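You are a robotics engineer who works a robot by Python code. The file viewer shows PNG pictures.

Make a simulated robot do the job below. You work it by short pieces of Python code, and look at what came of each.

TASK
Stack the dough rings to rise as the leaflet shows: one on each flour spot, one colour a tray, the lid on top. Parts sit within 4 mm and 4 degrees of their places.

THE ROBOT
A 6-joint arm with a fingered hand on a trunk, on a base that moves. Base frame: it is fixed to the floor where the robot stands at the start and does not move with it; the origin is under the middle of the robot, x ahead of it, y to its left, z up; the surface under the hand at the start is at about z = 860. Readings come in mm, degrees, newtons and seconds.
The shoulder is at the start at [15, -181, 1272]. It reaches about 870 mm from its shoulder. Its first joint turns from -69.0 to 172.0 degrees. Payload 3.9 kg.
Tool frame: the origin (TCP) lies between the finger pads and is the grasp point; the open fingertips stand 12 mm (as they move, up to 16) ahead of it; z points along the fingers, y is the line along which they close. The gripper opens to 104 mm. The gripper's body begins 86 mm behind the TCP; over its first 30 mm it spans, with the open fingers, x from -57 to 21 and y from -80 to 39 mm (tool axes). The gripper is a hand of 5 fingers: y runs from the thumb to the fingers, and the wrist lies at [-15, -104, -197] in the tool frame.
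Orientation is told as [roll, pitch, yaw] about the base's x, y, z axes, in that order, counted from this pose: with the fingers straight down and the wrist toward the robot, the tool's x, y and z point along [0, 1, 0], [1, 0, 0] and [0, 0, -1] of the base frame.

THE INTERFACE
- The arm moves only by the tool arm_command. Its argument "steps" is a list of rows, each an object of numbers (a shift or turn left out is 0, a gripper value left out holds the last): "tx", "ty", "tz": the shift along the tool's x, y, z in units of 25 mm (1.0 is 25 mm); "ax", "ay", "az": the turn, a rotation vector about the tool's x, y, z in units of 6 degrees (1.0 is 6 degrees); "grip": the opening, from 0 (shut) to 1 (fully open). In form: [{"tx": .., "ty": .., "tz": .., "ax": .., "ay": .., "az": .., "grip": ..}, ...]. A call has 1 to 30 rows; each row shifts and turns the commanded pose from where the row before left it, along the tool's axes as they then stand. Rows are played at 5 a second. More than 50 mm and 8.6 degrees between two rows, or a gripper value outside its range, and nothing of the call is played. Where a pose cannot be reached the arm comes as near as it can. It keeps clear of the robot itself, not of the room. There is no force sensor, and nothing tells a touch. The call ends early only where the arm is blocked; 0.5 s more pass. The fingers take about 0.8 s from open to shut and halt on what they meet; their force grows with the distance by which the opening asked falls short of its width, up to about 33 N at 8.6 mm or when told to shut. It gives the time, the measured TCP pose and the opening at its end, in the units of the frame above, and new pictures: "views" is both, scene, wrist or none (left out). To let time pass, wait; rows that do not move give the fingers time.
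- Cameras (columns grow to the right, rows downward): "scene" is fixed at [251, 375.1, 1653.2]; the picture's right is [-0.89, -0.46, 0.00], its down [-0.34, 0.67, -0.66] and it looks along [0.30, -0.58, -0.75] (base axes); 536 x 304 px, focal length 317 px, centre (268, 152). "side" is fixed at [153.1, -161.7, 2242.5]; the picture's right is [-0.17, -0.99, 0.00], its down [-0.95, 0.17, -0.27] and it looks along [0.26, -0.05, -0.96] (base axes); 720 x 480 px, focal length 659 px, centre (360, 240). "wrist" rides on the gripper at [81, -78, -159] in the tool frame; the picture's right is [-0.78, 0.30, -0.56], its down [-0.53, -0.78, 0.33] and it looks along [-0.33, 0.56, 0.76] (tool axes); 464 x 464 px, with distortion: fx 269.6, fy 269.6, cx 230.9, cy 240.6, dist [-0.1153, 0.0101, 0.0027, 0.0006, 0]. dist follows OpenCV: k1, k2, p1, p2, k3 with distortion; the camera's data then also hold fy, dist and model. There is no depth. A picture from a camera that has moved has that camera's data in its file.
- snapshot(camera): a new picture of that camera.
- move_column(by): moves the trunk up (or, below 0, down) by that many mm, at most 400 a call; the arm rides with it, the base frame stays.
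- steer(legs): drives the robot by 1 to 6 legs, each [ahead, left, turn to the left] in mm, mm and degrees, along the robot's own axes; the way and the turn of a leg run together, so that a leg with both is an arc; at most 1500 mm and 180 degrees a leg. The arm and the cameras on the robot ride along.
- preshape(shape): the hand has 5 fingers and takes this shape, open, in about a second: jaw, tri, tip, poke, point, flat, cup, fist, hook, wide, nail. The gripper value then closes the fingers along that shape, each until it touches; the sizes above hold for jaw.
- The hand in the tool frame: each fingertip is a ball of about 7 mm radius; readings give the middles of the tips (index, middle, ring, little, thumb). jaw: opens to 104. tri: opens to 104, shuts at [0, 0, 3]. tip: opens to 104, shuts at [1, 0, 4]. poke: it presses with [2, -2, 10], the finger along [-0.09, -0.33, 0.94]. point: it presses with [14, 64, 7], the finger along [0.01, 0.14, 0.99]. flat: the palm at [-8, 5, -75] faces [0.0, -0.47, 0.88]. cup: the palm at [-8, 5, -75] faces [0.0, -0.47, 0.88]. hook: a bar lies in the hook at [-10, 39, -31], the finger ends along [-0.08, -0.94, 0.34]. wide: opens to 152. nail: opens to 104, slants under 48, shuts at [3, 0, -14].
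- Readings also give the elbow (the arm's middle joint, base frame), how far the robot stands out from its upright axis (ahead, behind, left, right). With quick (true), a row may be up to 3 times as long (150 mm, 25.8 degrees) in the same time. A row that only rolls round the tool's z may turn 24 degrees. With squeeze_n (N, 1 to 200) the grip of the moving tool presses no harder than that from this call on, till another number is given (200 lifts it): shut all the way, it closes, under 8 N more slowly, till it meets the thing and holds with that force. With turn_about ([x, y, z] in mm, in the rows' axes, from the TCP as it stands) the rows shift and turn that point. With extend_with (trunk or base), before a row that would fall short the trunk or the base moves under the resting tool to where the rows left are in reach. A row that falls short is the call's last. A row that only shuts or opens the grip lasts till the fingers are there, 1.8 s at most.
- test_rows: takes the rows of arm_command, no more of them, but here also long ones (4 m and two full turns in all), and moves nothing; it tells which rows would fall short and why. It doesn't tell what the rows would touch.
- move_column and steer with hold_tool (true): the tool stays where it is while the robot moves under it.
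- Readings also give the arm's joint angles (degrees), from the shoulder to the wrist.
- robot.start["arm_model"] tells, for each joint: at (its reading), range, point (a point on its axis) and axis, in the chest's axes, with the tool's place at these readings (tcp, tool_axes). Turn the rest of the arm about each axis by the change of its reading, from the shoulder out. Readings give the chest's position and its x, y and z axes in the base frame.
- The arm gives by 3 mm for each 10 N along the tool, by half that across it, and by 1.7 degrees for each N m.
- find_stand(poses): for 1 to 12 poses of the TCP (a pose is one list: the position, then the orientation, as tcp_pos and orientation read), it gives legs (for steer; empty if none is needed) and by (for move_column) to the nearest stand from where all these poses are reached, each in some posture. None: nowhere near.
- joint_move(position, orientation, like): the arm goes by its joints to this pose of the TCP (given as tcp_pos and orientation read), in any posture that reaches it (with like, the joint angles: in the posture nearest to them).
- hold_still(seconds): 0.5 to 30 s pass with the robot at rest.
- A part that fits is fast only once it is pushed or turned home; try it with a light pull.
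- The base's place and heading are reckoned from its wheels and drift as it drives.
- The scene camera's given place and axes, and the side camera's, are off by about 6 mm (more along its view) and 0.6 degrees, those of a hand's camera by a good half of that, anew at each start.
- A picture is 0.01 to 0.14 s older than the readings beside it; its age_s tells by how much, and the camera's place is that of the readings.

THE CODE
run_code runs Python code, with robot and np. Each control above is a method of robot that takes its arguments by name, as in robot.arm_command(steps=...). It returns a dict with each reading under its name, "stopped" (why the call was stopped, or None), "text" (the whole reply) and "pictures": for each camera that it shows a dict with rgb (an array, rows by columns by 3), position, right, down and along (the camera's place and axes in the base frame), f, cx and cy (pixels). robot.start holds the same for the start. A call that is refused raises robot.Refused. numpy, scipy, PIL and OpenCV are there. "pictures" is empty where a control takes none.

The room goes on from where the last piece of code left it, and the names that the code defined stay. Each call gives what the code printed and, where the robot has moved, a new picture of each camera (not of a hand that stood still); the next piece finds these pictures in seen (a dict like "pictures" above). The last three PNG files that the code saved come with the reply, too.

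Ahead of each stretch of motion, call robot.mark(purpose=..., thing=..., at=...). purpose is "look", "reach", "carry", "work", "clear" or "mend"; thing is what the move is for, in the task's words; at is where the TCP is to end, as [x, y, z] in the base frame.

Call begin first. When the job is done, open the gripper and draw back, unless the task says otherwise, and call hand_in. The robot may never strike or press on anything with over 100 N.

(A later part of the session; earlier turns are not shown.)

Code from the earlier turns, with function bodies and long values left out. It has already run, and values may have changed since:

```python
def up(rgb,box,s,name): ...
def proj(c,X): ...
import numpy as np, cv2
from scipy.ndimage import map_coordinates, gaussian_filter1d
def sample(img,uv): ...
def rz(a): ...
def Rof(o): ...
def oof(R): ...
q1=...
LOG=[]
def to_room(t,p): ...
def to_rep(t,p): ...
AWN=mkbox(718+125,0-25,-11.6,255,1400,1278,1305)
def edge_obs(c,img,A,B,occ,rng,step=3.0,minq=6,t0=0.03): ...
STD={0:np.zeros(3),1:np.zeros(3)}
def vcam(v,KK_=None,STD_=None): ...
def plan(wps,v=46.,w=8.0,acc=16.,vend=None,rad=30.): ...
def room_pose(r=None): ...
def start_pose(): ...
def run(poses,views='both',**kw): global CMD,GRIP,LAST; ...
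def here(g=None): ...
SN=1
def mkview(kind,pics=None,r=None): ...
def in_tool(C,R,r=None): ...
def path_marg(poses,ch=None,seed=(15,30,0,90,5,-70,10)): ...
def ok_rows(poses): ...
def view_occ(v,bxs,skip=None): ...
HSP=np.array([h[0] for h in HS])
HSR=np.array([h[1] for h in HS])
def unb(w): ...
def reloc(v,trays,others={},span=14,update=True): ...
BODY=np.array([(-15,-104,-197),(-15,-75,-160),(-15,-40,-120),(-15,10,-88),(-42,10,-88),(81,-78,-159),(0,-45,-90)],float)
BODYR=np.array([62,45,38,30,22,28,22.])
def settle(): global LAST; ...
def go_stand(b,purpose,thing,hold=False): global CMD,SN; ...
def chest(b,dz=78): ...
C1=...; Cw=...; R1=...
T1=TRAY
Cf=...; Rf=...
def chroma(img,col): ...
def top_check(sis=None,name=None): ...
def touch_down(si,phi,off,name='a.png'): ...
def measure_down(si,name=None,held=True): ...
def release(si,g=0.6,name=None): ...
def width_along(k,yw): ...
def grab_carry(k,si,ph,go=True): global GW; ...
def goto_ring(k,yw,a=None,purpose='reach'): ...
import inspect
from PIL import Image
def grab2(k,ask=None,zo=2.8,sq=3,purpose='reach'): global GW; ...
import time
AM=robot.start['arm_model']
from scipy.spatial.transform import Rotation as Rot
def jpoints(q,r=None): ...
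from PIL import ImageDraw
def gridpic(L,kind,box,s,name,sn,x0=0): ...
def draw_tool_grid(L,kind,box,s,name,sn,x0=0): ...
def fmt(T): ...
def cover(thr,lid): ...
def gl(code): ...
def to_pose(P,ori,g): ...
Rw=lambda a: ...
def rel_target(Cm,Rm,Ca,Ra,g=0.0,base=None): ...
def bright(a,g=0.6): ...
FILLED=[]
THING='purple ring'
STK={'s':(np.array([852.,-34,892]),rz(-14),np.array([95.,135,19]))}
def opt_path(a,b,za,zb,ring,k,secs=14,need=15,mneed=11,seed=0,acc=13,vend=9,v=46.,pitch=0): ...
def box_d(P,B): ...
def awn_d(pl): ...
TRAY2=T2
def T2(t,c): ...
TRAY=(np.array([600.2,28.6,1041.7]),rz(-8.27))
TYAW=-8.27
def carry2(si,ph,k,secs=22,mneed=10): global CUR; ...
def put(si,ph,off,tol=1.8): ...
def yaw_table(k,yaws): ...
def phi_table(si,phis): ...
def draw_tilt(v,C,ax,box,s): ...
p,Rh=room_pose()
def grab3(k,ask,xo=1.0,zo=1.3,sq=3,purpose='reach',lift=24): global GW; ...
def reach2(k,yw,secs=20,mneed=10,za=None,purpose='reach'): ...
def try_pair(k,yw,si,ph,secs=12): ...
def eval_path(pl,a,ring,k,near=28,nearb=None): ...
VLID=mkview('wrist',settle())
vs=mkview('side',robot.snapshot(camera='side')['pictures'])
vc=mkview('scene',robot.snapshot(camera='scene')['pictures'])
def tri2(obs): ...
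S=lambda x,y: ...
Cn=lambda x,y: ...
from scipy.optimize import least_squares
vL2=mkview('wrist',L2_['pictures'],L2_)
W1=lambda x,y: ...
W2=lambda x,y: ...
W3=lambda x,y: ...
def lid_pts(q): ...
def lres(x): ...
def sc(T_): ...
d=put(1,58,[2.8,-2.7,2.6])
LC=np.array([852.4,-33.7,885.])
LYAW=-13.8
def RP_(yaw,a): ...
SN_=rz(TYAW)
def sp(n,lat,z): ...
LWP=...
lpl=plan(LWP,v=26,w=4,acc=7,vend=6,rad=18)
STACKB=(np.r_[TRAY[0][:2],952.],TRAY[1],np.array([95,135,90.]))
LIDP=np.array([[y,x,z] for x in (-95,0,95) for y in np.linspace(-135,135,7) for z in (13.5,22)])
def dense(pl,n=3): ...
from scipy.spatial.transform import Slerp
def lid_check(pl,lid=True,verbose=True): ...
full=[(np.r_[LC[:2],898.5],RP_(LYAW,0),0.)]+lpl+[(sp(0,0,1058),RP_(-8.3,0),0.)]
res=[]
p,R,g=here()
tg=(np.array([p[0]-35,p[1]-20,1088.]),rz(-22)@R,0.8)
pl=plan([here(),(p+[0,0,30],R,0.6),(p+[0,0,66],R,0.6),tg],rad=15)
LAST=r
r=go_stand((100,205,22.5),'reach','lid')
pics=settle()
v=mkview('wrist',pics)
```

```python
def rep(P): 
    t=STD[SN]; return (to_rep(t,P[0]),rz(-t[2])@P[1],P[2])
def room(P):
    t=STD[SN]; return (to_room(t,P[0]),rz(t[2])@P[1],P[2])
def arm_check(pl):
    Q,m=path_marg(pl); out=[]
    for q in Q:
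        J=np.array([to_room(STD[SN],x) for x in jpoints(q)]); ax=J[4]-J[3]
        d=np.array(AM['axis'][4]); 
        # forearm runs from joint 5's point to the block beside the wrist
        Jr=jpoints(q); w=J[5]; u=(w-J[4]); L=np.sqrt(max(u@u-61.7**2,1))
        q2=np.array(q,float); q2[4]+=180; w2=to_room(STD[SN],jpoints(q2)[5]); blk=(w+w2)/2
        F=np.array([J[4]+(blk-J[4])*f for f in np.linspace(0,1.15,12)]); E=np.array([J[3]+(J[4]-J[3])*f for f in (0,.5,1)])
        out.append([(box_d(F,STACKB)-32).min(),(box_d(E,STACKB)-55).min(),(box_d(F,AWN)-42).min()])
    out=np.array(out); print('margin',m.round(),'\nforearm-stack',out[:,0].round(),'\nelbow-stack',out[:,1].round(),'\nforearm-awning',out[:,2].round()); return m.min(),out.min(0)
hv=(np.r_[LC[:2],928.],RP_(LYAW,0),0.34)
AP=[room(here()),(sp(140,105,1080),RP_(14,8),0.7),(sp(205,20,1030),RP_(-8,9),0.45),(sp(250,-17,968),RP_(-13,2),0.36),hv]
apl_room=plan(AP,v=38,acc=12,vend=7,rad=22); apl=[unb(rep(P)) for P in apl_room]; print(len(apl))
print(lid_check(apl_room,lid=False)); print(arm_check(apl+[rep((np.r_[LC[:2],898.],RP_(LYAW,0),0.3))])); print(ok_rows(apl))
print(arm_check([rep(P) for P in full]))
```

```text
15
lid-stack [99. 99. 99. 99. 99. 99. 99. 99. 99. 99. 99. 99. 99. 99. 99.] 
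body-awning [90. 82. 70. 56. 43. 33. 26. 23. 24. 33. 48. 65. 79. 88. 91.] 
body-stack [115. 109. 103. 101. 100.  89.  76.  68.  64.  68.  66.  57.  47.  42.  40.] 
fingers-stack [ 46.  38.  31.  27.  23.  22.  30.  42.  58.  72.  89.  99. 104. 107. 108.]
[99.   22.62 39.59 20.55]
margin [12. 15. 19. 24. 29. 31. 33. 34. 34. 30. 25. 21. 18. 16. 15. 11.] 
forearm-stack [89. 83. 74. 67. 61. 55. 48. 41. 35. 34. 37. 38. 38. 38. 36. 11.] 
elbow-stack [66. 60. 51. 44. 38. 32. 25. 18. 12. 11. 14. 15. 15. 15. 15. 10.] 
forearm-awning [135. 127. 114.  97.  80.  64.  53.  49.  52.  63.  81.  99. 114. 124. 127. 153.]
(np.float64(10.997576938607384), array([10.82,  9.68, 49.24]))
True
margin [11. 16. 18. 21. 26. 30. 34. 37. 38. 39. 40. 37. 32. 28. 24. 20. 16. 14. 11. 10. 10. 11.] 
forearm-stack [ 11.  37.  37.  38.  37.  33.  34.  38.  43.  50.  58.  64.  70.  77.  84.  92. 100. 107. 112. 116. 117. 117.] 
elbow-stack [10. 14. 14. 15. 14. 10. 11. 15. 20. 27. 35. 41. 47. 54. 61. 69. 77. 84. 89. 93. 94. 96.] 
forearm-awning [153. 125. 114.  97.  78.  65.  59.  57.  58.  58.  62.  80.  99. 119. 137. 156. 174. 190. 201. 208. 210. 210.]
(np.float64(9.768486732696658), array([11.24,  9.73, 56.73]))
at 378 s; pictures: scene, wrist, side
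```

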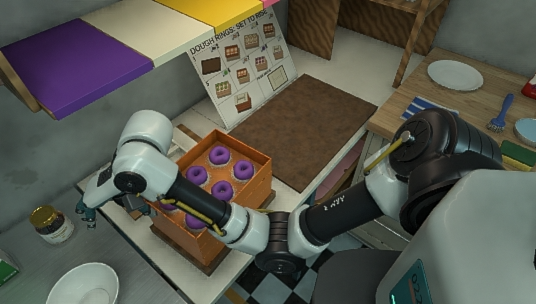

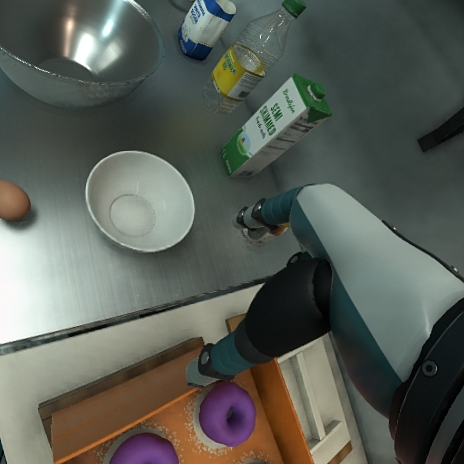

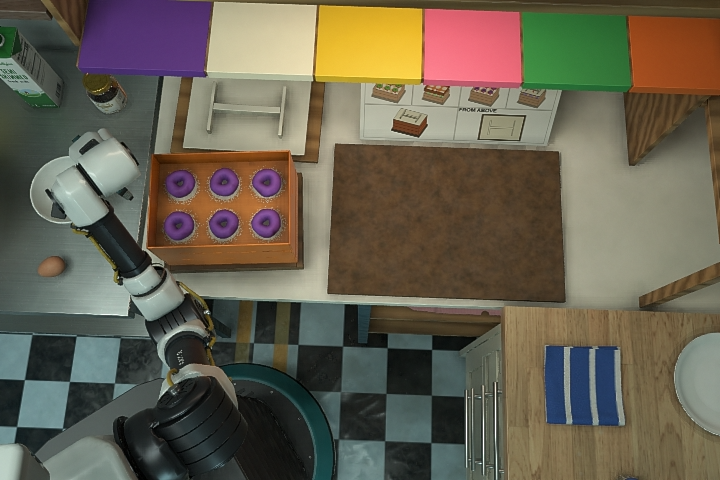

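```python
a0=here(); apl=[(P[0],P[1],P[2]) for P in apl]
robot.mark(purpose='reach',thing='lid',at=[float(x) for x in apl[-1][0]]); r=run(apl,views='wrist',squeeze_n=200)
pics=settle(); v=mkview('wrist',pics); print(LAST['fingertips'], LAST['elbow'])
def draw_lid(v,C,R,q,box,s,name):
    c=vcam(v); W_,L_l,a,yi,yo,e,h=q; im=Image.fromarray(bright(v['rgb'],0.85)).crop(box); im=im.resize((im.width*s,im.height*s),Image.BICUBIC); d=ImageDraw.Draw(im)
    def poly(P,col):
        P=np.array(P,float)
        for A,B in zip(P,np.roll(P,-1,0)):
            u=(proj(c,C+np.linspace(A,B,20)@R.T)-box[:2]+.5)*s; d.line([tuple(x) for x in u],fill=col)
    poly([(sx*W_/2,sy*L_l/2,0) for sx,sy in ((1,1),(1,-1),(-1,-1),(-1,1))],(255,0,0)); poly([(a,yi,h),(a,-yi,h),(-a,-yi,h),(-a,yi,h)],(0,0,255))
    for sg in (1,-1): poly([(e,sg*yi,h),(e,sg*yo,h),(-e,sg*yo,h),(-e,sg*yi,h)],(0,120,255))
    im.save(name)
LQ=[190,270,7,74.5,81.5,60,19.5]
draw_lid(v,LC,rz(LYAW),LQ,(0,100,364,464),3,'a.png')
```

```text
t 381.9 room [852.87 -34.83 931.8 ] [ -0.1    0.   -13.77] err [0.85 0.36 4.2 ] [-0.1   0.03  0.03] w 34.9 q [ 40.  23.   0.  48.   2. -57.  26.] chest z 1349.2
[[7.5, 24.8, 4.4], [-9.7, 24.7, 3.8], [-25.5, -6.9, -55.0], [-36.7, -8.2, -61.4], [0.4, -25.9, 2.7]] [430.5, 1.9, 1139.3]
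at 382 s; pictures: scene, wrist, side, a.png
```

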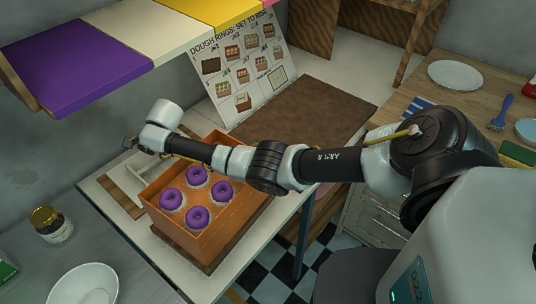

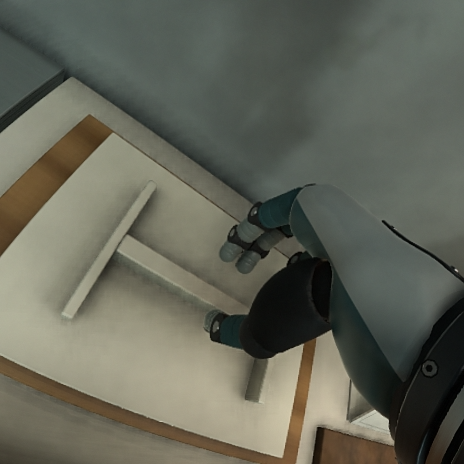

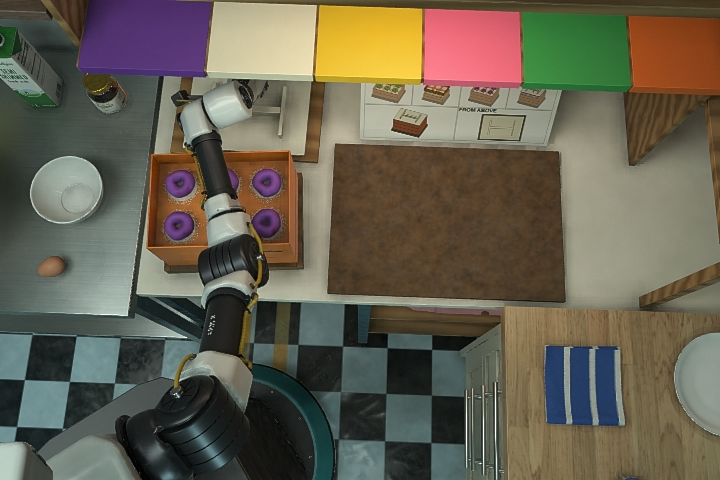

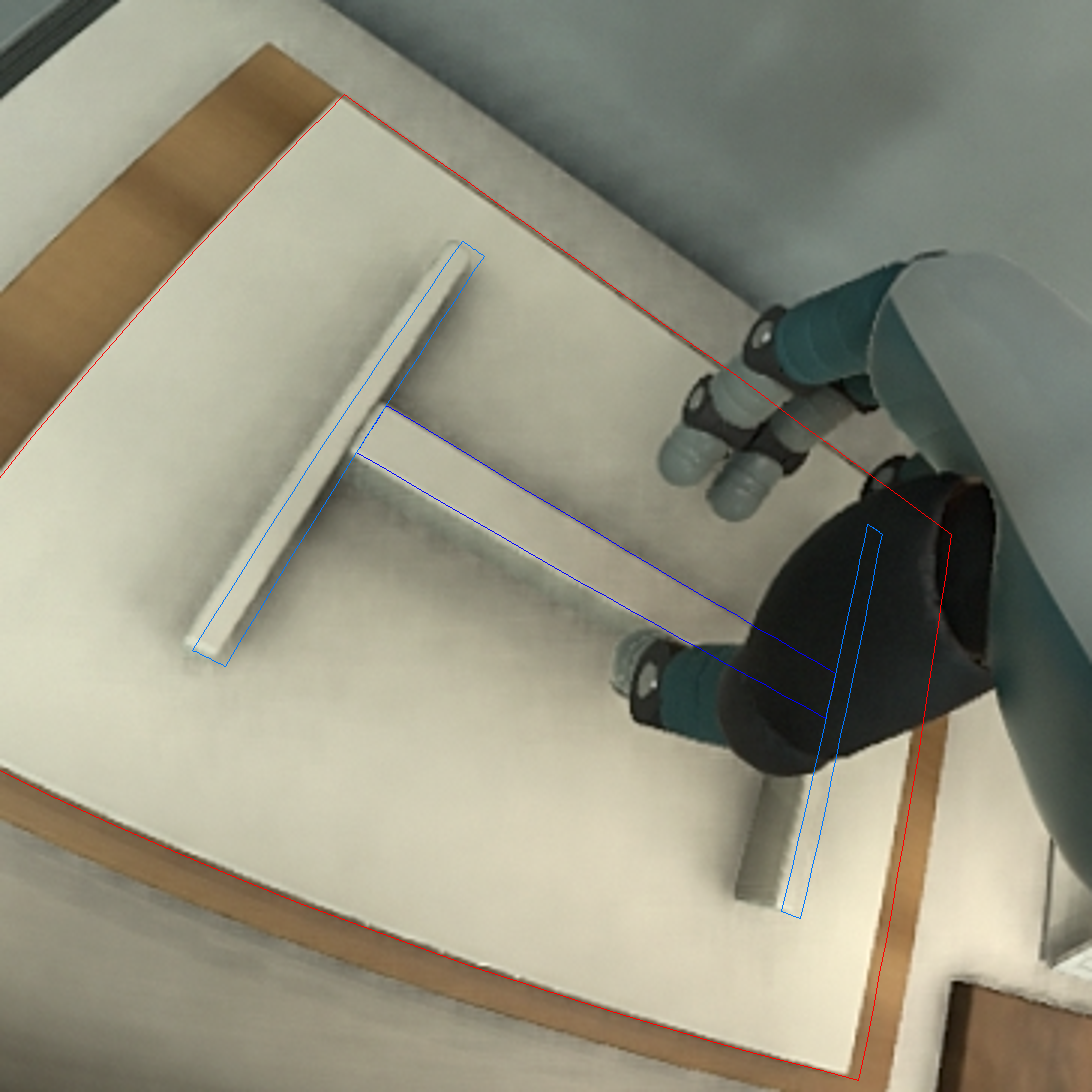

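```python
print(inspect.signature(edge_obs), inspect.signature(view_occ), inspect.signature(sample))
oc=view_occ(v,{}); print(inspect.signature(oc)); p,Rh=room_pose(); print(oc(np.array([p+Rh@[-60,0,45],p+Rh@[60,0,45.]])))
from scipy.ndimage import map_coordinates
def lid_edges(q,ribs=True):
    W_,L_l,a,yi,yo,e,h=q; E=[((sx*W_/2,-L_l/2+4,0),(sx*W_/2,L_l/2-4,0)) for sx in (1,-1)]+[((-W_/2+4,sy*L_l/2,0),(W_/2-4,sy*L_l/2,0)) for sy in (1,-1)]
    if ribs:
        E+=[((sx*a,-yi+4,h),(sx*a,yi-4,h)) for sx in (1,-1)]
        for sg in (1,-1): E+=[((-e+3,sg*yo,h),(e-3,sg*yo,h)),((-e+3,sg*yi,h),(-a-4,sg*yi,h)),((a+4,sg*yi,h),(e-3,sg*yi,h))]
    return np.array(E,float)
def fit_lid(views,C,R,q,dof=(0,1,2,5),free=(),rngs=(5,3,2),others={},ribs=True,skip={},verbose=True):
    C=np.array(C,float); q=np.array(q,float); dof=list(dof); free=list(free)
    for rng in rngs:
        OB=[]; E=lid_edges(q,ribs)
        for v_ in views:
            c=vcam(v_); im=cv2.GaussianBlur(v_['rgb'].astype(np.float32),(0,0),.6); oc=view_occ(v_,others); v_['lobs']=[]; rg=rng*(1 if v_['kind']=='wrist' else .55)
            for ei,(A,B) in enumerate(E):
                if ei in skip.get(v_['kind'],()): continue
                fs=np.linspace(0,1,max(4,int(np.linalg.norm(B-A)/6))); P=C+(A+fs[:,None]*(B-A))@R.T
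                okk=((P-c['position'])@c['along']>0.55*np.linalg.norm(P-c['position'],axis=1))&~oc(P); u=proj(c,P); t_=proj(c,P+R@(B-A)*.01)-u; t_/=np.linalg.norm(t_,axis=1)[:,None]; n_=np.c_[-t_[:,1],t_[:,0]]
                H,W_=im.shape[:2]; okk&=(u[:,0]>6)&(u[:,0]<W_-7)&(u[:,1]>6)&(u[:,1]<H-7); ss=np.arange(-rg-.5,rg+.51,.25)
                for f_,uu,nn,tt in zip(fs[okk],u[okk],n_[okk],t_[okk]):
                    pr=0
                    for dt in (-1,0,1):
                        X_=uu+dt*tt+ss[:,None]*nn; pr=pr+np.stack([map_coordinates(im[...,ch],[X_[:,1],X_[:,0]],order=1) for ch in range(3)],1)/3
                    gr=np.linalg.norm(pr[4:]-pr[:-4],axis=1); j=gr.argmax()
                    if gr[j]<9 or j==0 or j==len(gr)-1: continue
                    lo,hi=max(j-3,0),min(j+4,len(gr)); w_=np.maximum(gr[lo:hi]-.6*gr[j],0); s_=(ss[2:-2][lo:hi]*w_).sum()/w_.sum()
                    OB.append((c,ei,f_,uu+s_*nn,nn,id(v_))); v_['lobs'].append(uu+s_*nn)
        GR={}
        for o_ in OB: GR.setdefault(o_[5],[]).append(o_)
        GR=[(g_[0][0],np.array([o_[1] for o_ in g_]),np.array([o_[2] for o_ in g_]),np.array([o_[3] for o_ in g_]),np.array([o_[4] for o_ in g_])) for g_ in GR.values()]
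        def unpack(x):
            y=np.zeros(6); y[dof]=x[:len(dof)]; qq=q.copy(); qq[free]+=x[len(dof):]; return C+y[:3],R@Rot.from_rotvec(np.radians(y[3:])).as_matrix(),qq
        def f(x):
            C_,R_,qq=unpack(x); E_=lid_edges(qq,ribs); out=[]
            for c,ei,fs,U,N in GR:
                P=C_+(E_[ei,0]+fs[:,None]*(E_[ei,1]-E_[ei,0]))@R_.T; out.append(((proj(c,P)-U)*N).sum(1))
            return np.r_[np.concatenate(out),x*.02]
        s_=least_squares(f,np.zeros(len(dof)+len(free)),loss='cauchy',f_scale=.6); C,R,q=unpack(s_.x)
    if verbose: print('lid',C.round(2),'rpy',Rot.from_matrix(R).as_euler('xyz',degrees=True).round(2),'q',q.round(1),'res %.2f'%np.median(np.abs(s_.fun)),[len(g_[1]) for g_ in GR])
    return C,R,q
C1,R1,q1=fit_lid([v],LC,rz(LYAW),LQ,dof=(0,1,2,5),free=(2,3,4,6),rngs=(6,4,2.5,2))
C1b,R1b,_=fit_lid([v],C1,R1,q1,dof=range(6),rngs=(2.5,2))
print('tcp in lid frame',R1.T@(p-C1), 'yaw',oof(Rh))
draw_lid(v,C1,R1,q1,(0,100,364,464),3,'a.png')
```

```text
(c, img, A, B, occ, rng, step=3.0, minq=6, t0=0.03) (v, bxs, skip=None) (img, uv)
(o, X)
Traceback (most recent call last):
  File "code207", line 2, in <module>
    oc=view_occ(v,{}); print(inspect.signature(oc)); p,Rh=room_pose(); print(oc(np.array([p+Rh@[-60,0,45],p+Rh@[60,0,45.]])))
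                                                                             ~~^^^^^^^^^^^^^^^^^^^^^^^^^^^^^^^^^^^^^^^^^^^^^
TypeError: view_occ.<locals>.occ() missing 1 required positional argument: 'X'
at 382 s; pictures: none, as the robot has not moved
```

```python
from scipy.ndimage import map_coordinates
p,Rh=room_pose()
def lid_edges(q,ribs=True):
    W_,L_l,a,yi,yo,e,h=q; E=[((sx*W_/2,-L_l/2+4,0),(sx*W_/2,L_l/2-4,0)) for sx in (1,-1)]+[((-W_/2+4,sy*L_l/2,0),(W_/2-4,sy*L_l/2,0)) for sy in (1,-1)]
    if ribs:
        E+=[((sx*a,-yi+4,h),(sx*a,yi-4,h)) for sx in (1,-1)]
        for sg in (1,-1): E+=[((-e+3,sg*yo,h),(e-3,sg*yo,h)),((-e+3,sg*yi,h),(-a-4,sg*yi,h)),((a+4,sg*yi,h),(e-3,sg*yi,h))]
    return np.array(E,float)
def fit_lid(views,C,R,q,dof=(0,1,2,5),free=(),rngs=(5,3,2),others={},ribs=True,skip={},verbose=True):
    C=np.array(C,float); q=np.array(q,float); dof=list(dof); free=list(free)
    for rng in rngs:
        OB=[]; E=lid_edges(q,ribs)
        for v_ in views:
            c=vcam(v_); im=cv2.GaussianBlur(v_['rgb'].astype(np.float32),(0,0),.6); oc=view_occ(v_,others); v_['lobs']=[]; rg=rng*(1 if v_['kind']=='wrist' else .55)
            for ei,(A,B) in enumerate(E):
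                if ei in skip.get(v_['kind'],()): continue
                fs=np.linspace(0,1,max(4,int(np.linalg.norm(B-A)/6))); P=C+(A+fs[:,None]*(B-A))@R.T
                okk=((P-c['position'])@c['along']>0.55*np.linalg.norm(P-c['position'],axis=1))&~oc(np.array(c['position']),P); u=proj(c,P); t_=proj(c,P+R@(B-A)*.01)-u; t_/=np.linalg.norm(t_,axis=1)[:,None]; n_=np.c_[-t_[:,1],t_[:,0]]
                H,W_=im.shape[:2]; okk&=(u[:,0]>6)&(u[:,0]<W_-7)&(u[:,1]>6)&(u[:,1]<H-7); ss=np.arange(-rg-.5,rg+.51,.25)
                for f_,uu,nn,tt in zip(fs[okk],u[okk],n_[okk],t_[okk]):
                    pr=0
                    for dt in (-1,0,1):
                        X_=uu+dt*tt+ss[:,None]*nn; pr=pr+np.stack([map_coordinates(im[...,ch],[X_[:,1],X_[:,0]],order=1) for ch in range(3)],1)/3
                    gr=np.linalg.norm(pr[4:]-pr[:-4],axis=1); j=gr.argmax()
                    if gr[j]<9 or j==0 or j==len(gr)-1: continue
                    lo,hi=max(j-3,0),min(j+4,len(gr)); w_=np.maximum(gr[lo:hi]-.6*gr[j],0); s_=(ss[2:-2][lo:hi]*w_).sum()/w_.sum()
                    OB.append((c,ei,f_,uu+s_*nn,nn,id(v_))); v_['lobs'].append(uu+s_*nn)
        GR={}
        for o_ in OB: GR.setdefault(o_[5],[]).append(o_)
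        GR=[(g_[0][0],np.array([o_[1] for o_ in g_]),np.array([o_[2] for o_ in g_]),np.array([o_[3] for o_ in g_]),np.array([o_[4] for o_ in g_])) for g_ in GR.values()]
        def unpack(x):
            y=np.zeros(6); y[dof]=x[:len(dof)]; qq=q.copy(); qq[free]+=x[len(dof):]; return C+y[:3],R@Rot.from_rotvec(np.radians(y[3:])).as_matrix(),qq
        def f(x):
            C_,R_,qq=unpack(x); E_=lid_edges(qq,ribs); out=[]
            for c,ei,fs,U,N in GR:
                P=C_+(E_[ei,0]+fs[:,None]*(E_[ei,1]-E_[ei,0]))@R_.T; out.append(((proj(c,P)-U)*N).sum(1))
            return np.r_[np.concatenate(out),x*.02]
        s_=least_squares(f,np.zeros(len(dof)+len(free)),loss='cauchy',f_scale=.6); C,R,q=unpack(s_.x)
    if verbose: print('lid',C.round(2),'rpy',Rot.from_matrix(R).as_euler('xyz',degrees=True).round(2),'q',q.round(1),'res %.2f'%np.median(np.abs(s_.fun)),[len(g_[1]) for g_ in GR])
    return C,R,q
C1,R1,q1=fit_lid([v],LC+[0.5,2,0],rz(LYAW),LQ,dof=(0,1,2,5),free=(2,3,4,6),rngs=(4,3,2.5,2))
C1b,R1b,_=fit_lid([v],C1,R1,q1,dof=range(6),rngs=(2.5,2))
print('tcp in lid frame',R1.T@(p-C1), 'yaw',oof(Rh))
fit_lid([vs,vc],LC,rz(LYAW),q1,dof=(0,1,2,5),rngs=(4,3,2),others={'st':STACKB,'awn':AWN})
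draw_lid(v,C1,R1,q1,(0,100,364,464),3,'a.png')
```

```text
lid [853.33 -32.29 881.7 ] rpy [  0.     0.   -13.84] q [190.  270.    7.5  75.4  82.5  60.   19.6] res 0.07 [159]
lid [853.33 -32.29 881.7 ] rpy [  0.02   0.   -13.84] q [190.  270.    7.5  75.4  82.5  60.   19.6] res 0.08 [159]
tcp in lid frame [-0.37 -2.98 49.  ] yaw [ -0.18  -0.14 -13.75]
lid [850.45 -32.82 886.97] rpy [  0.     0.   -13.98] q [190.  270.    7.5  75.4  82.5  60.   19.6] res 0.14 [195, 182]
at 382 s; pictures: a.png
```

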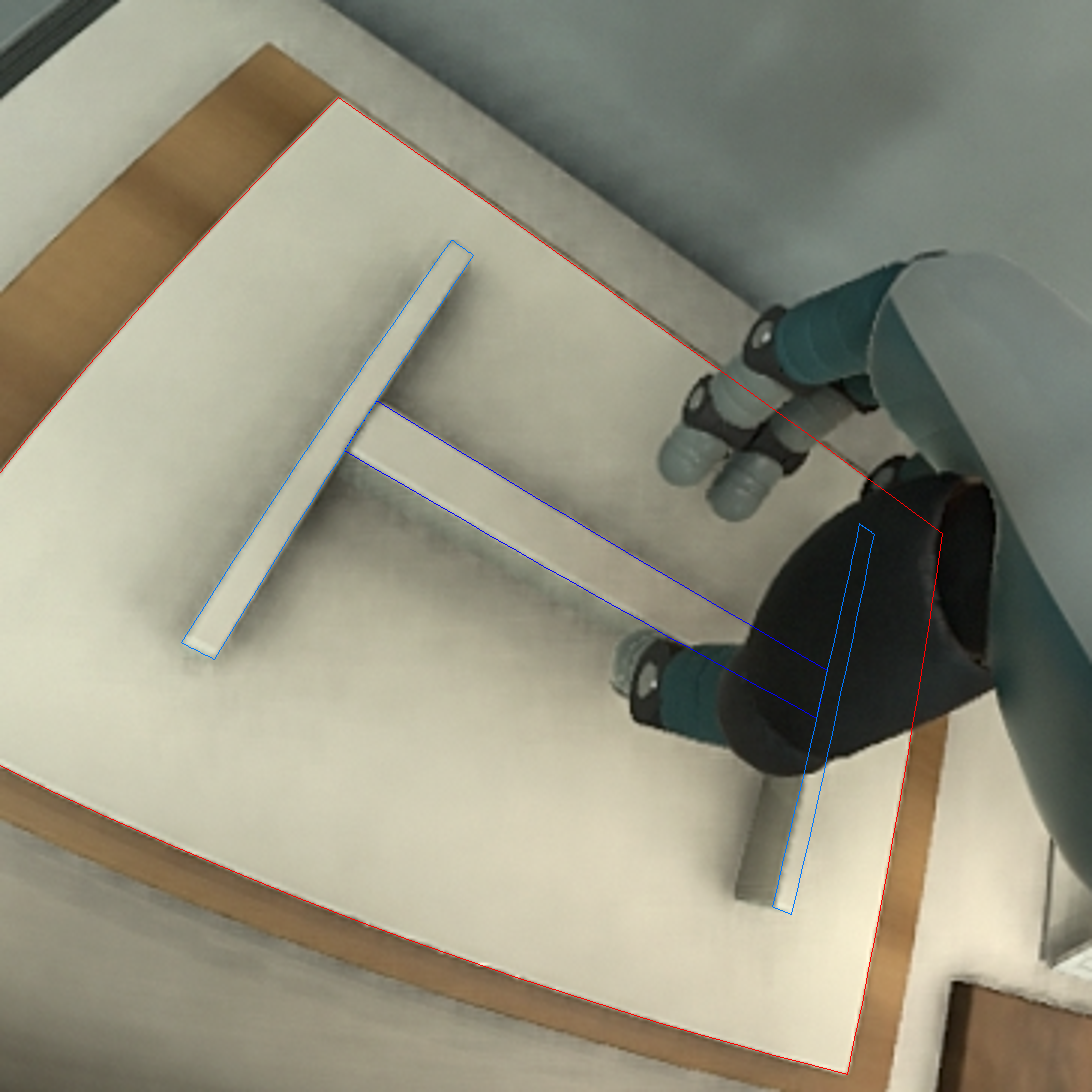

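```python
oth={'st':STACKB,'awn':AWN}
fit_lid([vs,vc],[850.5,-32.8,887],rz(-13.95),q1,dof=(0,1,2,5),free=(0,1),rngs=(3,2),others=oth)
Cj,Rj,qj=fit_lid([v,VLID,vL2],C1,R1,q1,dof=(0,1,2,5),free=(0,1,3,4),rngs=(4,3,2),others=oth)
fit_lid([VLID],C1,R1,q1,dof=(0,1,2,5),rngs=(4,3,2),others=oth)
fit_lid([v,vs,vc],C1,R1,q1,dof=(0,1,2,5),free=(0,1,3,4),rngs=(4,3,2),others=oth)
print(room_pose()[0], LAST['tcp_pos'], here()[0])
```

```text
lid [850.73 -32.87 886.72] rpy [  0.     0.   -14.02] q [191.2 269.7   7.5  75.4  82.5  60.   19.6] res 0.13 [194, 181]
lid [852.67 -32.72 883.04] rpy [  0.     0.   -13.86] q [188.9 270.5   7.5  76.   83.   60.   19.6] res 0.20 [155, 162, 103]
lid [852.6  -33.5  882.81] rpy [  0.     0.   -13.85] q [190.  270.    7.5  75.4  82.5  60.   19.6] res 0.13 [164]
lid [853.1  -32.44 882.04] rpy [  0.     0.   -13.87] q [189.6 270.1   7.5  75.6  82.6  60.   19.6] res 0.17 [158, 197, 105]
[852.26 -35.09 930.7 ] [846.0895662994245, -51.15098714171596, 930.6986999522493] [845.85 -51.26 927.6 ]
at 382 s; pictures: none, as the robot has not moved
```

```python
p,R=start_pose(); d=rz(LYAW-STD[SN][2])@np.array([0.3,2.8,0])
ps_=[(p+d*f+[0,0,-z],R,0.32) for f,z in ((.4,6),(.9,16),(1,25),(1,31),(1,33.5))]
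robot.mark(purpose='reach',thing='lid',at=[float(x) for x in ps_[-1][0]]); assert ok_rows(ps_); run(ps_,views='wrist')
pics=settle(); v=mkview('wrist',pics); p,Rh=room_pose(); C1,R1,_=fit_lid([v],C1,R1,q1,rngs=(6,4,2)); print('tcp in lid frame',R1.T@(p-C1), LAST['fingertips'])
draw_lid(v,C1,R1,q1,(0,100,364,464),3,'a.png'); up(bright(robot.snapshot(camera='scene')['pictures']['scene']['rgb'],.8),(100,90,300,240),5,'b.png')
```

```text
t 383.9 room [854.32 -31.71 894.6 ] [ -0.1    0.   -13.77] err [1.35 0.83 0.5 ] [-0.1   0.03  0.03] w 33.2 q [ 43.  22.   0.  38.   0. -49.  26.] chest z 1349.2
lid [853.68 -31.77 882.34] rpy [  0.     0.   -13.83] q [190.  270.    7.5  75.4  82.5  60.   19.6] res 0.12 [142]
tcp in lid frame [ 0.28 -0.3  12.91] [[8.0, 24.3, 3.7], [-9.2, 23.9, 3.9], [-25.5, -6.9, -55.0], [-36.7, -8.2, -61.4], [-0.5, -24.1, 3.8]]
at 384 s; pictures: scene, wrist, side, a.png, b.png
```

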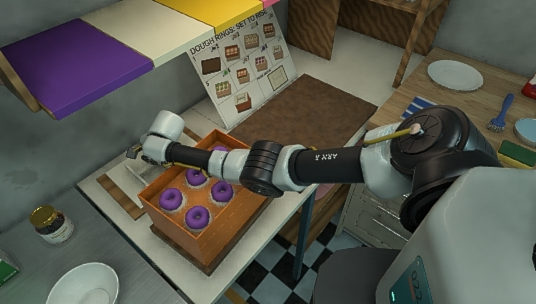

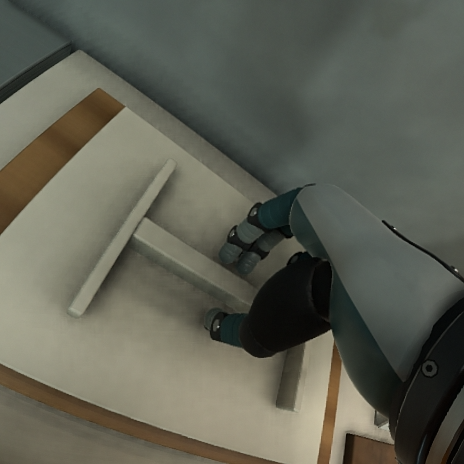

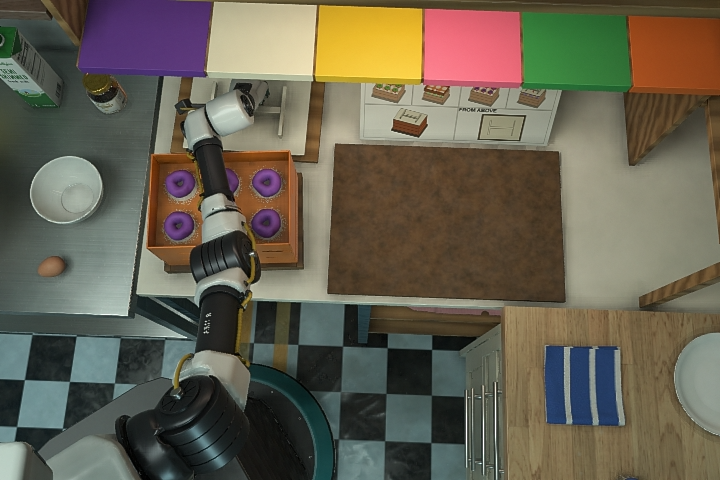

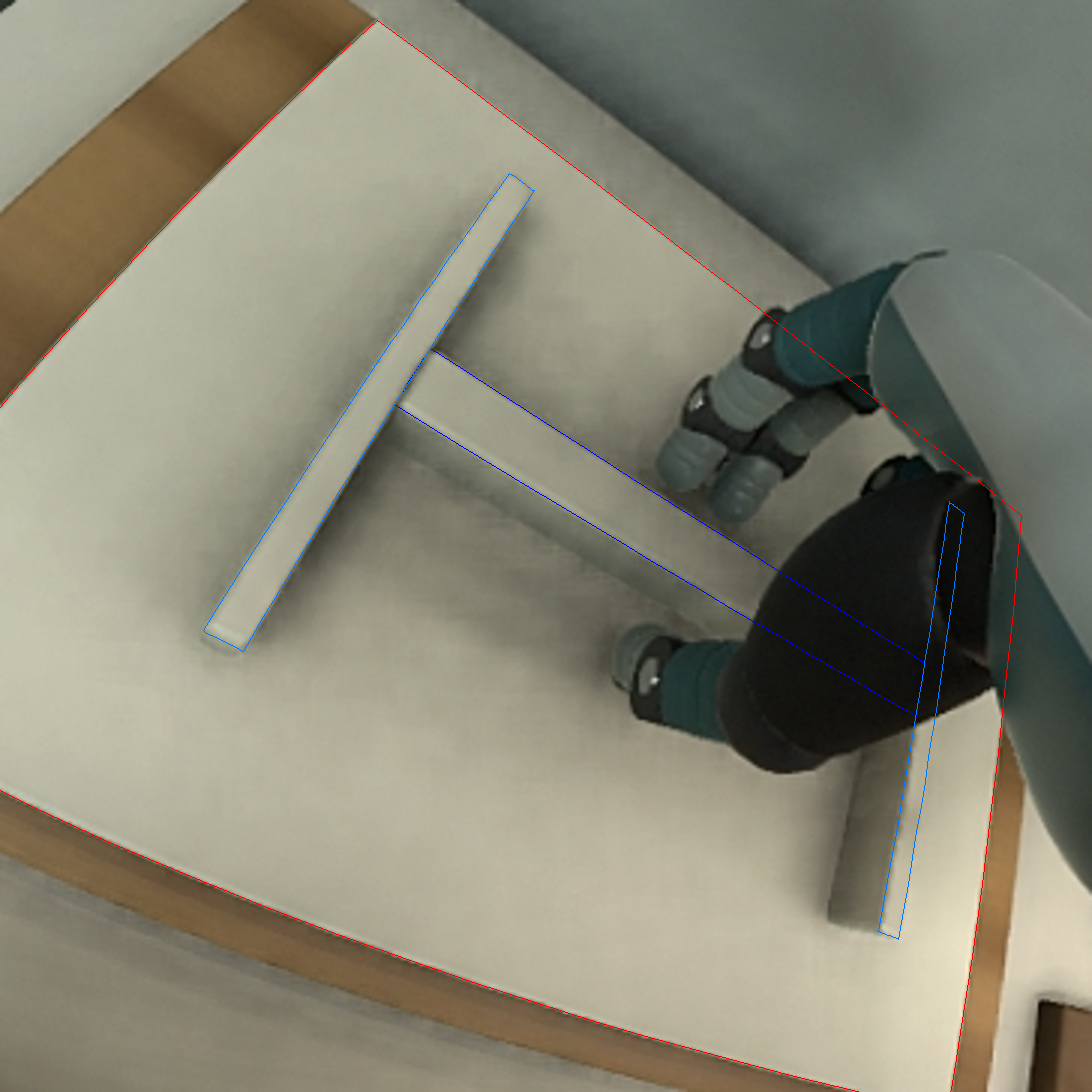

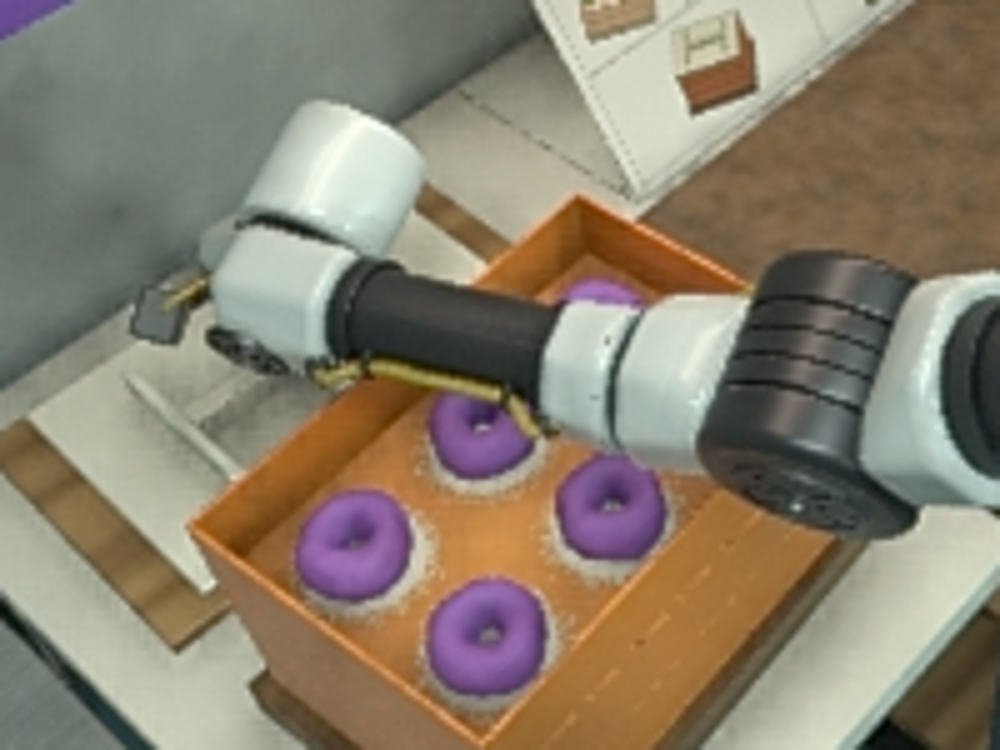

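```python
p,R=start_pose(); robot.mark(purpose='reach',thing='lid',at=[float(x) for x in p]); run([(p,R,0.0)],views=None,squeeze_n=200)
robot.mark(purpose='carry',thing='lid',at=[float(x) for x in p+[0,0,28]]); run([(p+[0,0,z],R,0.0) for z in (4,12,22,28)],views='wrist')
pics=settle(); v=mkview('wrist',pics); p,Rh=room_pose(); C2,R2,_=fit_lid([v],p-[0,0,13],R1,q1,dof=range(6),rngs=(10,6,4,2)); Cl,Rl=in_tool(C2,R2); print(Cl,Rl.round(3),LAST['fingertips'])
draw_lid(v,C2,R2,q1,(0,100,364,464),3,'a.png')
```

```text
t 385.2 room [854.52 -31.7  894.8 ] [ -0.1    0.   -13.77] err [1.55 0.83 0.7 ] [-0.1   0.03  0.03] w 12.5 q [ 43.  22.   0.  38.   0. -49.  26.] chest z 1349.2
t 386.6 room [853.12 -31.52 924.7 ] [ -0.1    0.   -13.77] err [0.15 1.03 2.6 ] [-0.1   0.03  0.03] w 9.4 q [ 41.  23.   0.  47.   1. -56.  26.] chest z 1349.2
lid [852.28 -31.89 915.07] rpy [  1.03  -1.02 -10.43] q [190.  270.    7.5  75.4  82.5  60.   19.6] res 0.26 [131]
[-0.96 -0.13 10.08] [[ 0.06  1.   -0.02]
 [ 1.   -0.06 -0.01]
 [-0.01 -0.02 -1.  ]] [[6.3, 11.5, 2.4], [-9.0, 12.9, 4.1], [-25.5, -6.1, -64.7], [-37.0, -7.4, -69.9], [-2.1, -12.4, 1.5]]
at 387 s; pictures: scene, wrist, side, a.png
```

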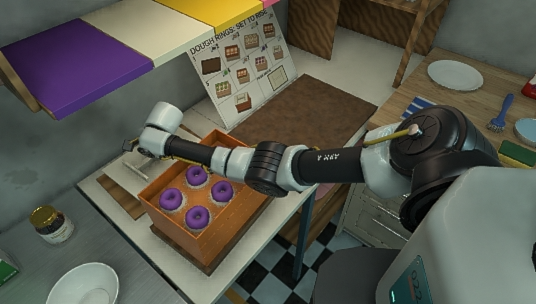

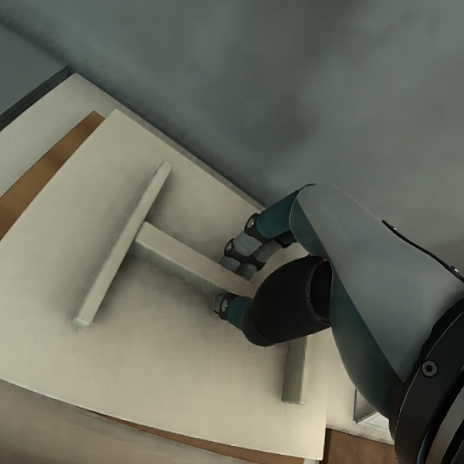

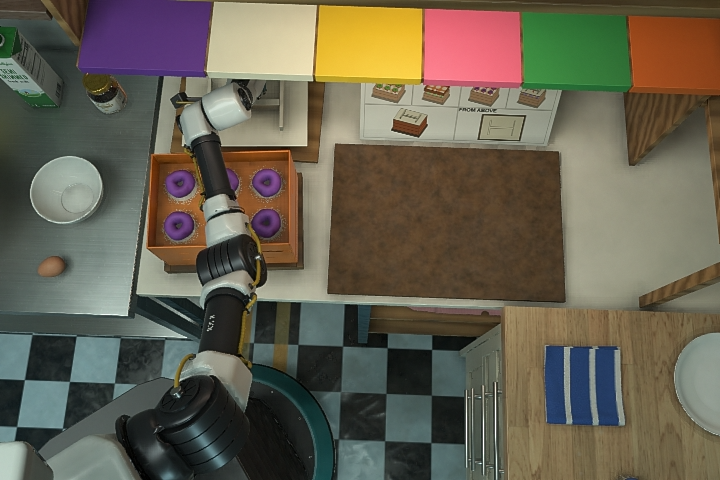

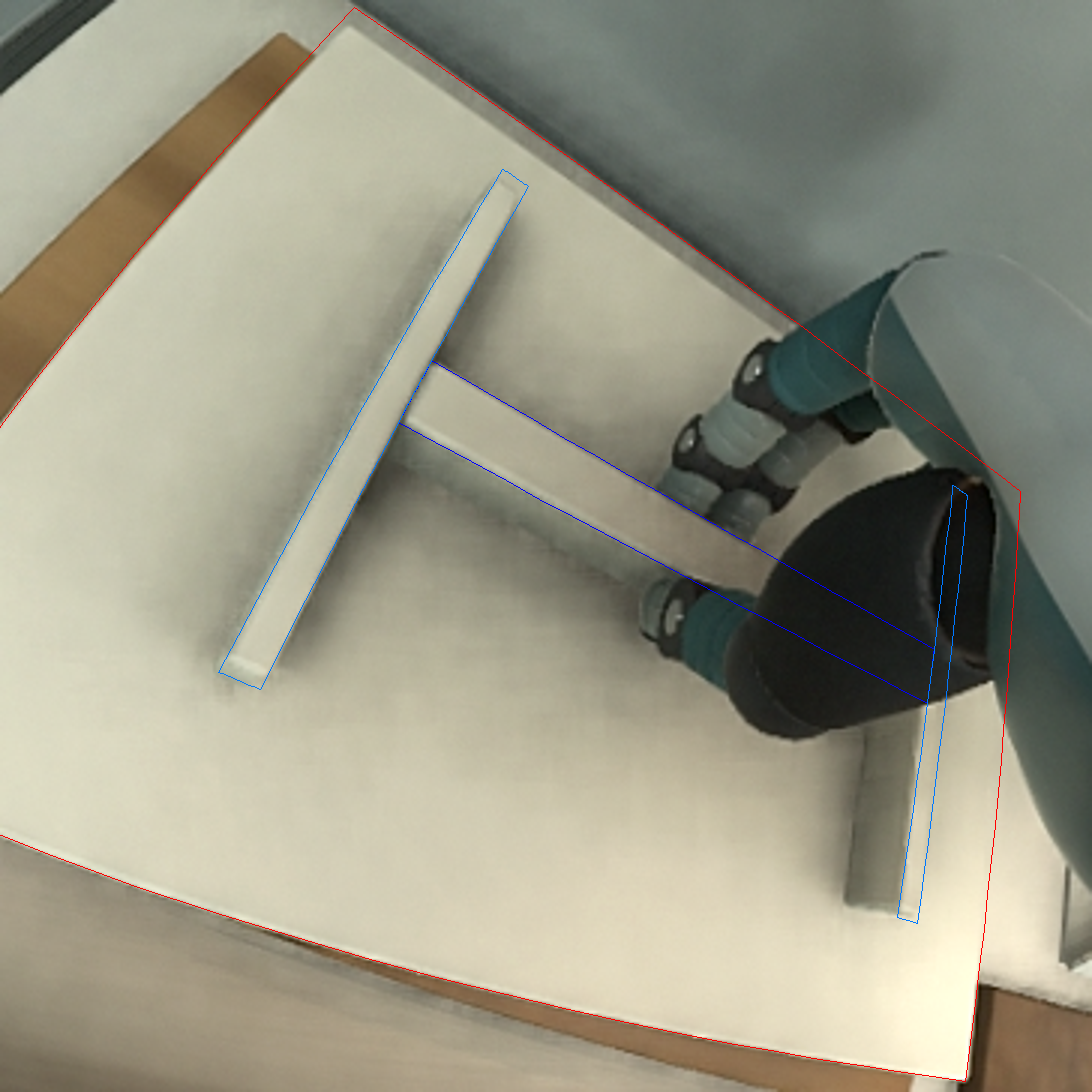

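```python
def pnp(v,obs,C,R):
    c=vcam(v); P=np.array([o_[0] for o_ in obs],float); U=np.array([o_[1] for o_ in obs],float)
    f=lambda x:(proj(c,C+x[:3]+P@(R@Rot.from_rotvec(np.radians(x[3:])).as_matrix()).T)-U).ravel()
    s_=least_squares(f,np.zeros(6),loss='soft_l1'); print('pnp res',np.abs(s_.fun).mean().round(2)); return C+s_.x[:3],R@Rot.from_rotvec(np.radians(s_.x[3:])).as_matrix()
Z=lambda x,y:(x/3-.5,100+y/3-.5); W_,L_l,a_,yi,yo,e_,h_=q1
C2,R2=pnp(v,[((95,135,0),Z(347,27)),((-95,-135,0),Z(966,1078)),((e_,yo,h_),Z(497,180)),((-e_,yo,h_),Z(226,657)),((-e_,yi,h_),Z(268,672)),((a_,yi,h_),Z(432,362)),((-a_,yi,h_),Z(402,421)),((-e_,-yo,h_),Z(918,916))],C2,R2)
C2,R2,_=fit_lid([v],C2,R2,q1,dof=range(6),rngs=(2.5,2,1.5)); Cl,Rl=in_tool(C2,R2); print(Cl,Rl.round(3))
draw_lid(v,C2,R2,q1,(0,100,364,464),3,'a.png')
```

```text
pnp res 0.5
lid [852.51 -31.72 912.22] rpy [  1.52   2.07 -10.37] q [190.  270.    7.5  75.4  82.5  60.   19.6] res 0.09 [137]
[-0.74  0.05 12.93] [[ 0.06  1.   -0.03]
 [ 1.   -0.06  0.04]
 [ 0.04 -0.03 -1.  ]]
at 387 s; pictures: a.png
```

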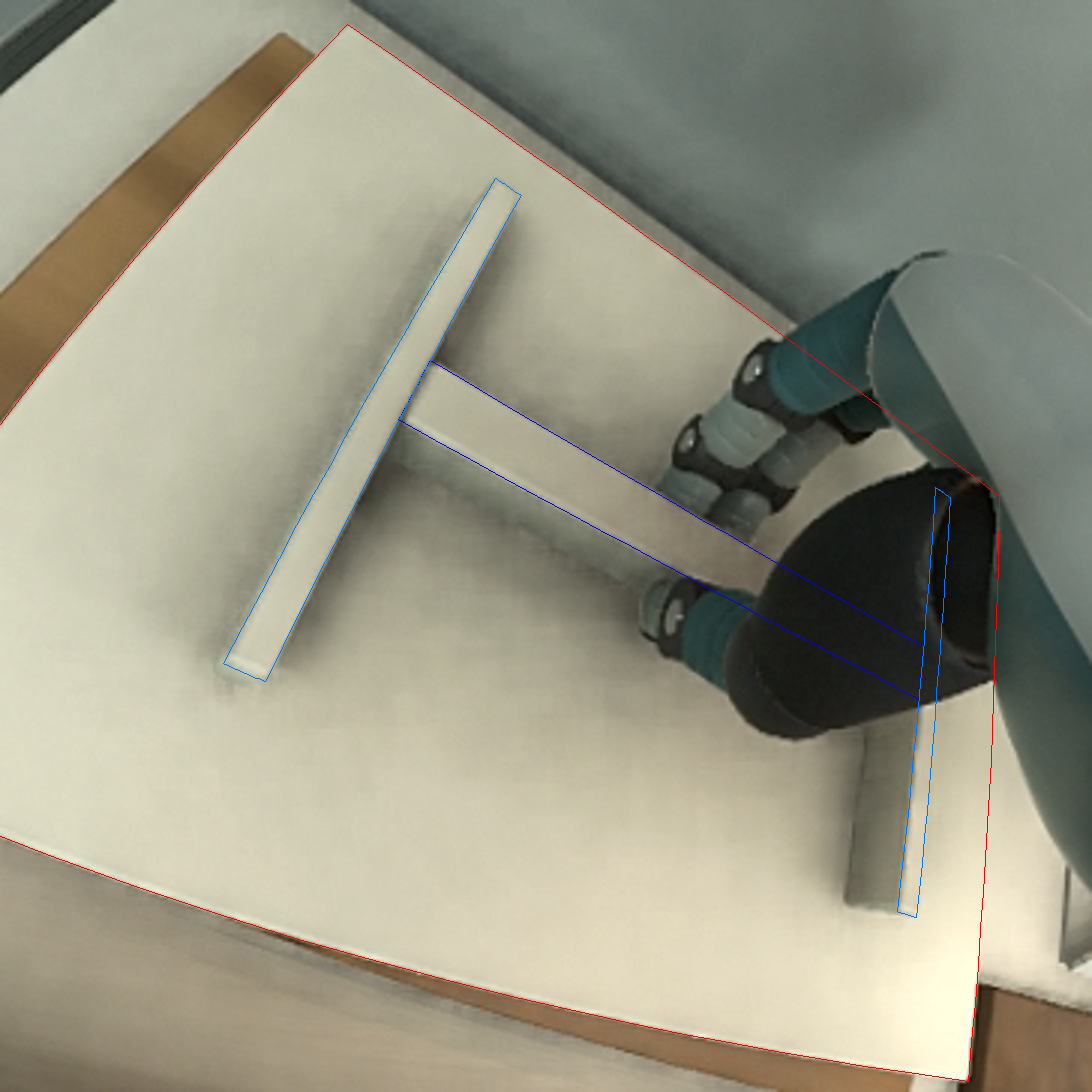

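```python
def lidR(yaw,a): return rz(yaw)@Rot.from_euler('y',-a,degrees=True).as_matrix()
def lid_hand(tcp,yaw,a): 
    Rr=lidR(yaw,a)@Rl.T; return (np.array(tcp,float),Rr,0.0)
LIDP=np.array([Cl+Rl@[x,y,z] for x in (-95,0,95) for y in np.linspace(-135,135,7) for z in (0,-9)])
hover=(np.r_[TRAY[0][:2],1065.]-(rz(TYAW)@Rl.T)@Cl,rz(TYAW)@Rl.T,0.0)
LWP=[room(here()),lid_hand(sp(247,-16,972),-9.5,1),lid_hand(sp(219,-4,1028),-8.3,11),lid_hand(sp(205,0,1080),-8.3,19),lid_hand(sp(194,0,1114),-8.3,20),lid_hand(sp(125,0,1107),-8.3,13),lid_hand(sp(40,0,1089),-8.3,3),hover]
lpl=plan(LWP,v=26,w=4,acc=7,vend=6,rad=18); lp=[unb(rep(P)) for P in lpl]; print(len(lp), np.round(oof(hover[1]),1))
print(lid_check(lpl)); print(arm_check(lp)); print(ok_rows(lp))
```

```text
20 [ -1.6  -2.3 -11.6]
lid-stack [64. 62. 59. 53. 44. 36. 31. 27. 22. 21. 20. 21. 22. 21. 21. 20. 18. 16. 15. 14.] 
body-awning [ 93.  83.  67.  49.  38.  33.  32.  35.  36.  31.  36.  46.  56.  66.  79.  94. 109. 120. 128. 130.] 
body-stack [ 37.  43.  53.  63.  68.  65.  71.  82.  99. 114. 117. 118. 117. 116. 112. 107. 102.  98.  96.  95.] 
fingers-stack [107. 103.  98.  88.  75.  66.  63.  63.  69.  72.  58.  47.  44.  40.  37.  34.  30.  27.  25.  24.]
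[14.   31.42 37.23 23.86]
margin [16. 18. 21. 26. 30. 34. 36. 36. 36. 37. 36. 31. 26. 22. 17. 13. 11.  9.  8.  8.] 
forearm-stack [ 33.  33.  33.  32.  28.  28.  32.  37.  44.  52.  58.  64.  71.  78.  86.  94. 101. 108. 112. 113.] 
elbow-stack [11. 10. 10.  9.  5.  5.  9. 14. 21. 29. 35. 41. 48. 55. 63. 71. 78. 85. 89. 91.] 
forearm-awning [129. 119. 103.  84.  72.  66.  64.  64.  63.  65.  81. 100. 119. 138. 156. 174. 190. 201. 208. 211.]
(np.float64(7.646535535916598), array([27.61,  4.61, 62.84]))
True
at 387 s; pictures: scene, wrist, side
```

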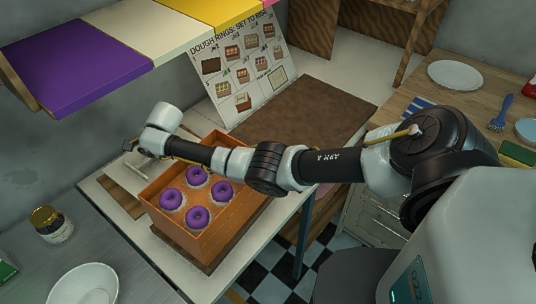

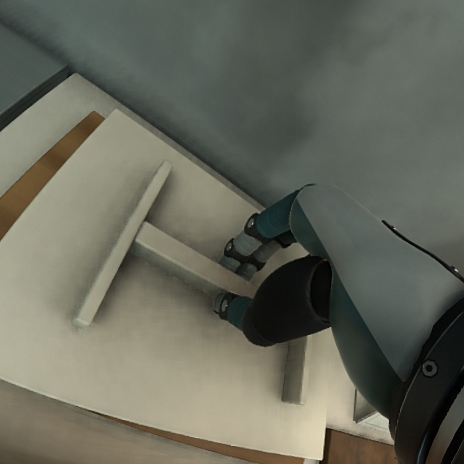

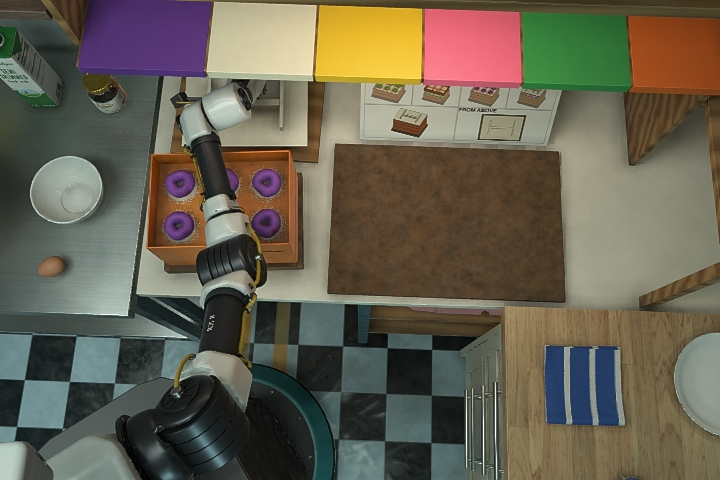

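```python
LWP[1]=lid_hand(sp(251,-17,978),-9.5,0); LWP[2]=lid_hand(sp(227,-5,1036),-8.3,10); LWP[3]=lid_hand(sp(207,0,1083),-8.3,19)
lpl=plan(LWP,v=26,w=4,acc=7,vend=6,rad=18); lp=[unb(rep(P)) for P in lpl]
c1=lid_check(lpl,verbose=False); c2=arm_check(lp); print(c1,c2)
assert c1[0]>12 and c1[1]>20 and c2[0]>6 and c2[1].min()>8 and ok_rows(lp)
robot.mark(purpose='carry',thing='lid',at=[float(x) for x in lp[-1][0]]); run(lp,views='wrist')
pics=settle(); v=mkview('wrist',pics); p,Rh=room_pose()
vs=mkview('side',robot.snapshot(camera='side')['pictures']); vc=mkview('scene',robot.snapshot(camera='scene')['pictures'])
Cw,Rw_,_=fit_lid([v],p+Rh@Cl,Rh@Rl,q1,dof=range(6),rngs=(3,2,1.5)); print(in_tool(Cw,Rw_)[0])
Cf,Rf,_=fit_lid([vs,vc],Cw,Rw_,q1,dof=(0,1,2,5),rngs=(5,3,2))
draw_lid(v,Cw,Rw_,q1,(0,100,364,464),3,'a.png'); draw_lid(vs,Cf,Rf,q1,(130,130,320,290),6,'b.png'); draw_lid(vc,Cf,Rf,q1,(120,100,300,280),5,'c.png')
```

```text
margin [16. 18. 20. 24. 29. 32. 36. 36. 36. 37. 37. 32. 27. 22. 18. 13. 11.  9.  8.  8.] 
forearm-stack [ 34.  35.  38.  40.  37.  34.  35.  38.  43.  51.  57.  63.  70.  78.  85.  93. 101. 108. 112. 113.] 
elbow-stack [12. 12. 15. 17. 14. 11. 12. 15. 20. 28. 34. 40. 47. 55. 62. 70. 78. 85. 89. 91.] 
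forearm-awning [129. 117.  99.  77.  62.  52.  51.  56.  60.  63.  79.  98. 118. 137. 155. 173. 189. 201. 208. 211.]
[14.   19.3  38.03 23.86] (np.float64(7.646535535916598), array([33.62, 11.4 , 50.94]))
Traceback (most recent call last):
  File "code214", line 4, in <module>
    assert c1[0]>12 and c1[1]>20 and c2[0]>6 and c2[1].min()>8 and ok_rows(lp)
           ^^^^^^^^^^^^^^^^^^^^^^^^^^^^^^^^^^^^^^^^^^^^^^^^^^^^^^^^^^^^^^^^^^^
AssertionError
at 387 s; pictures: none, as the robot has not moved
```

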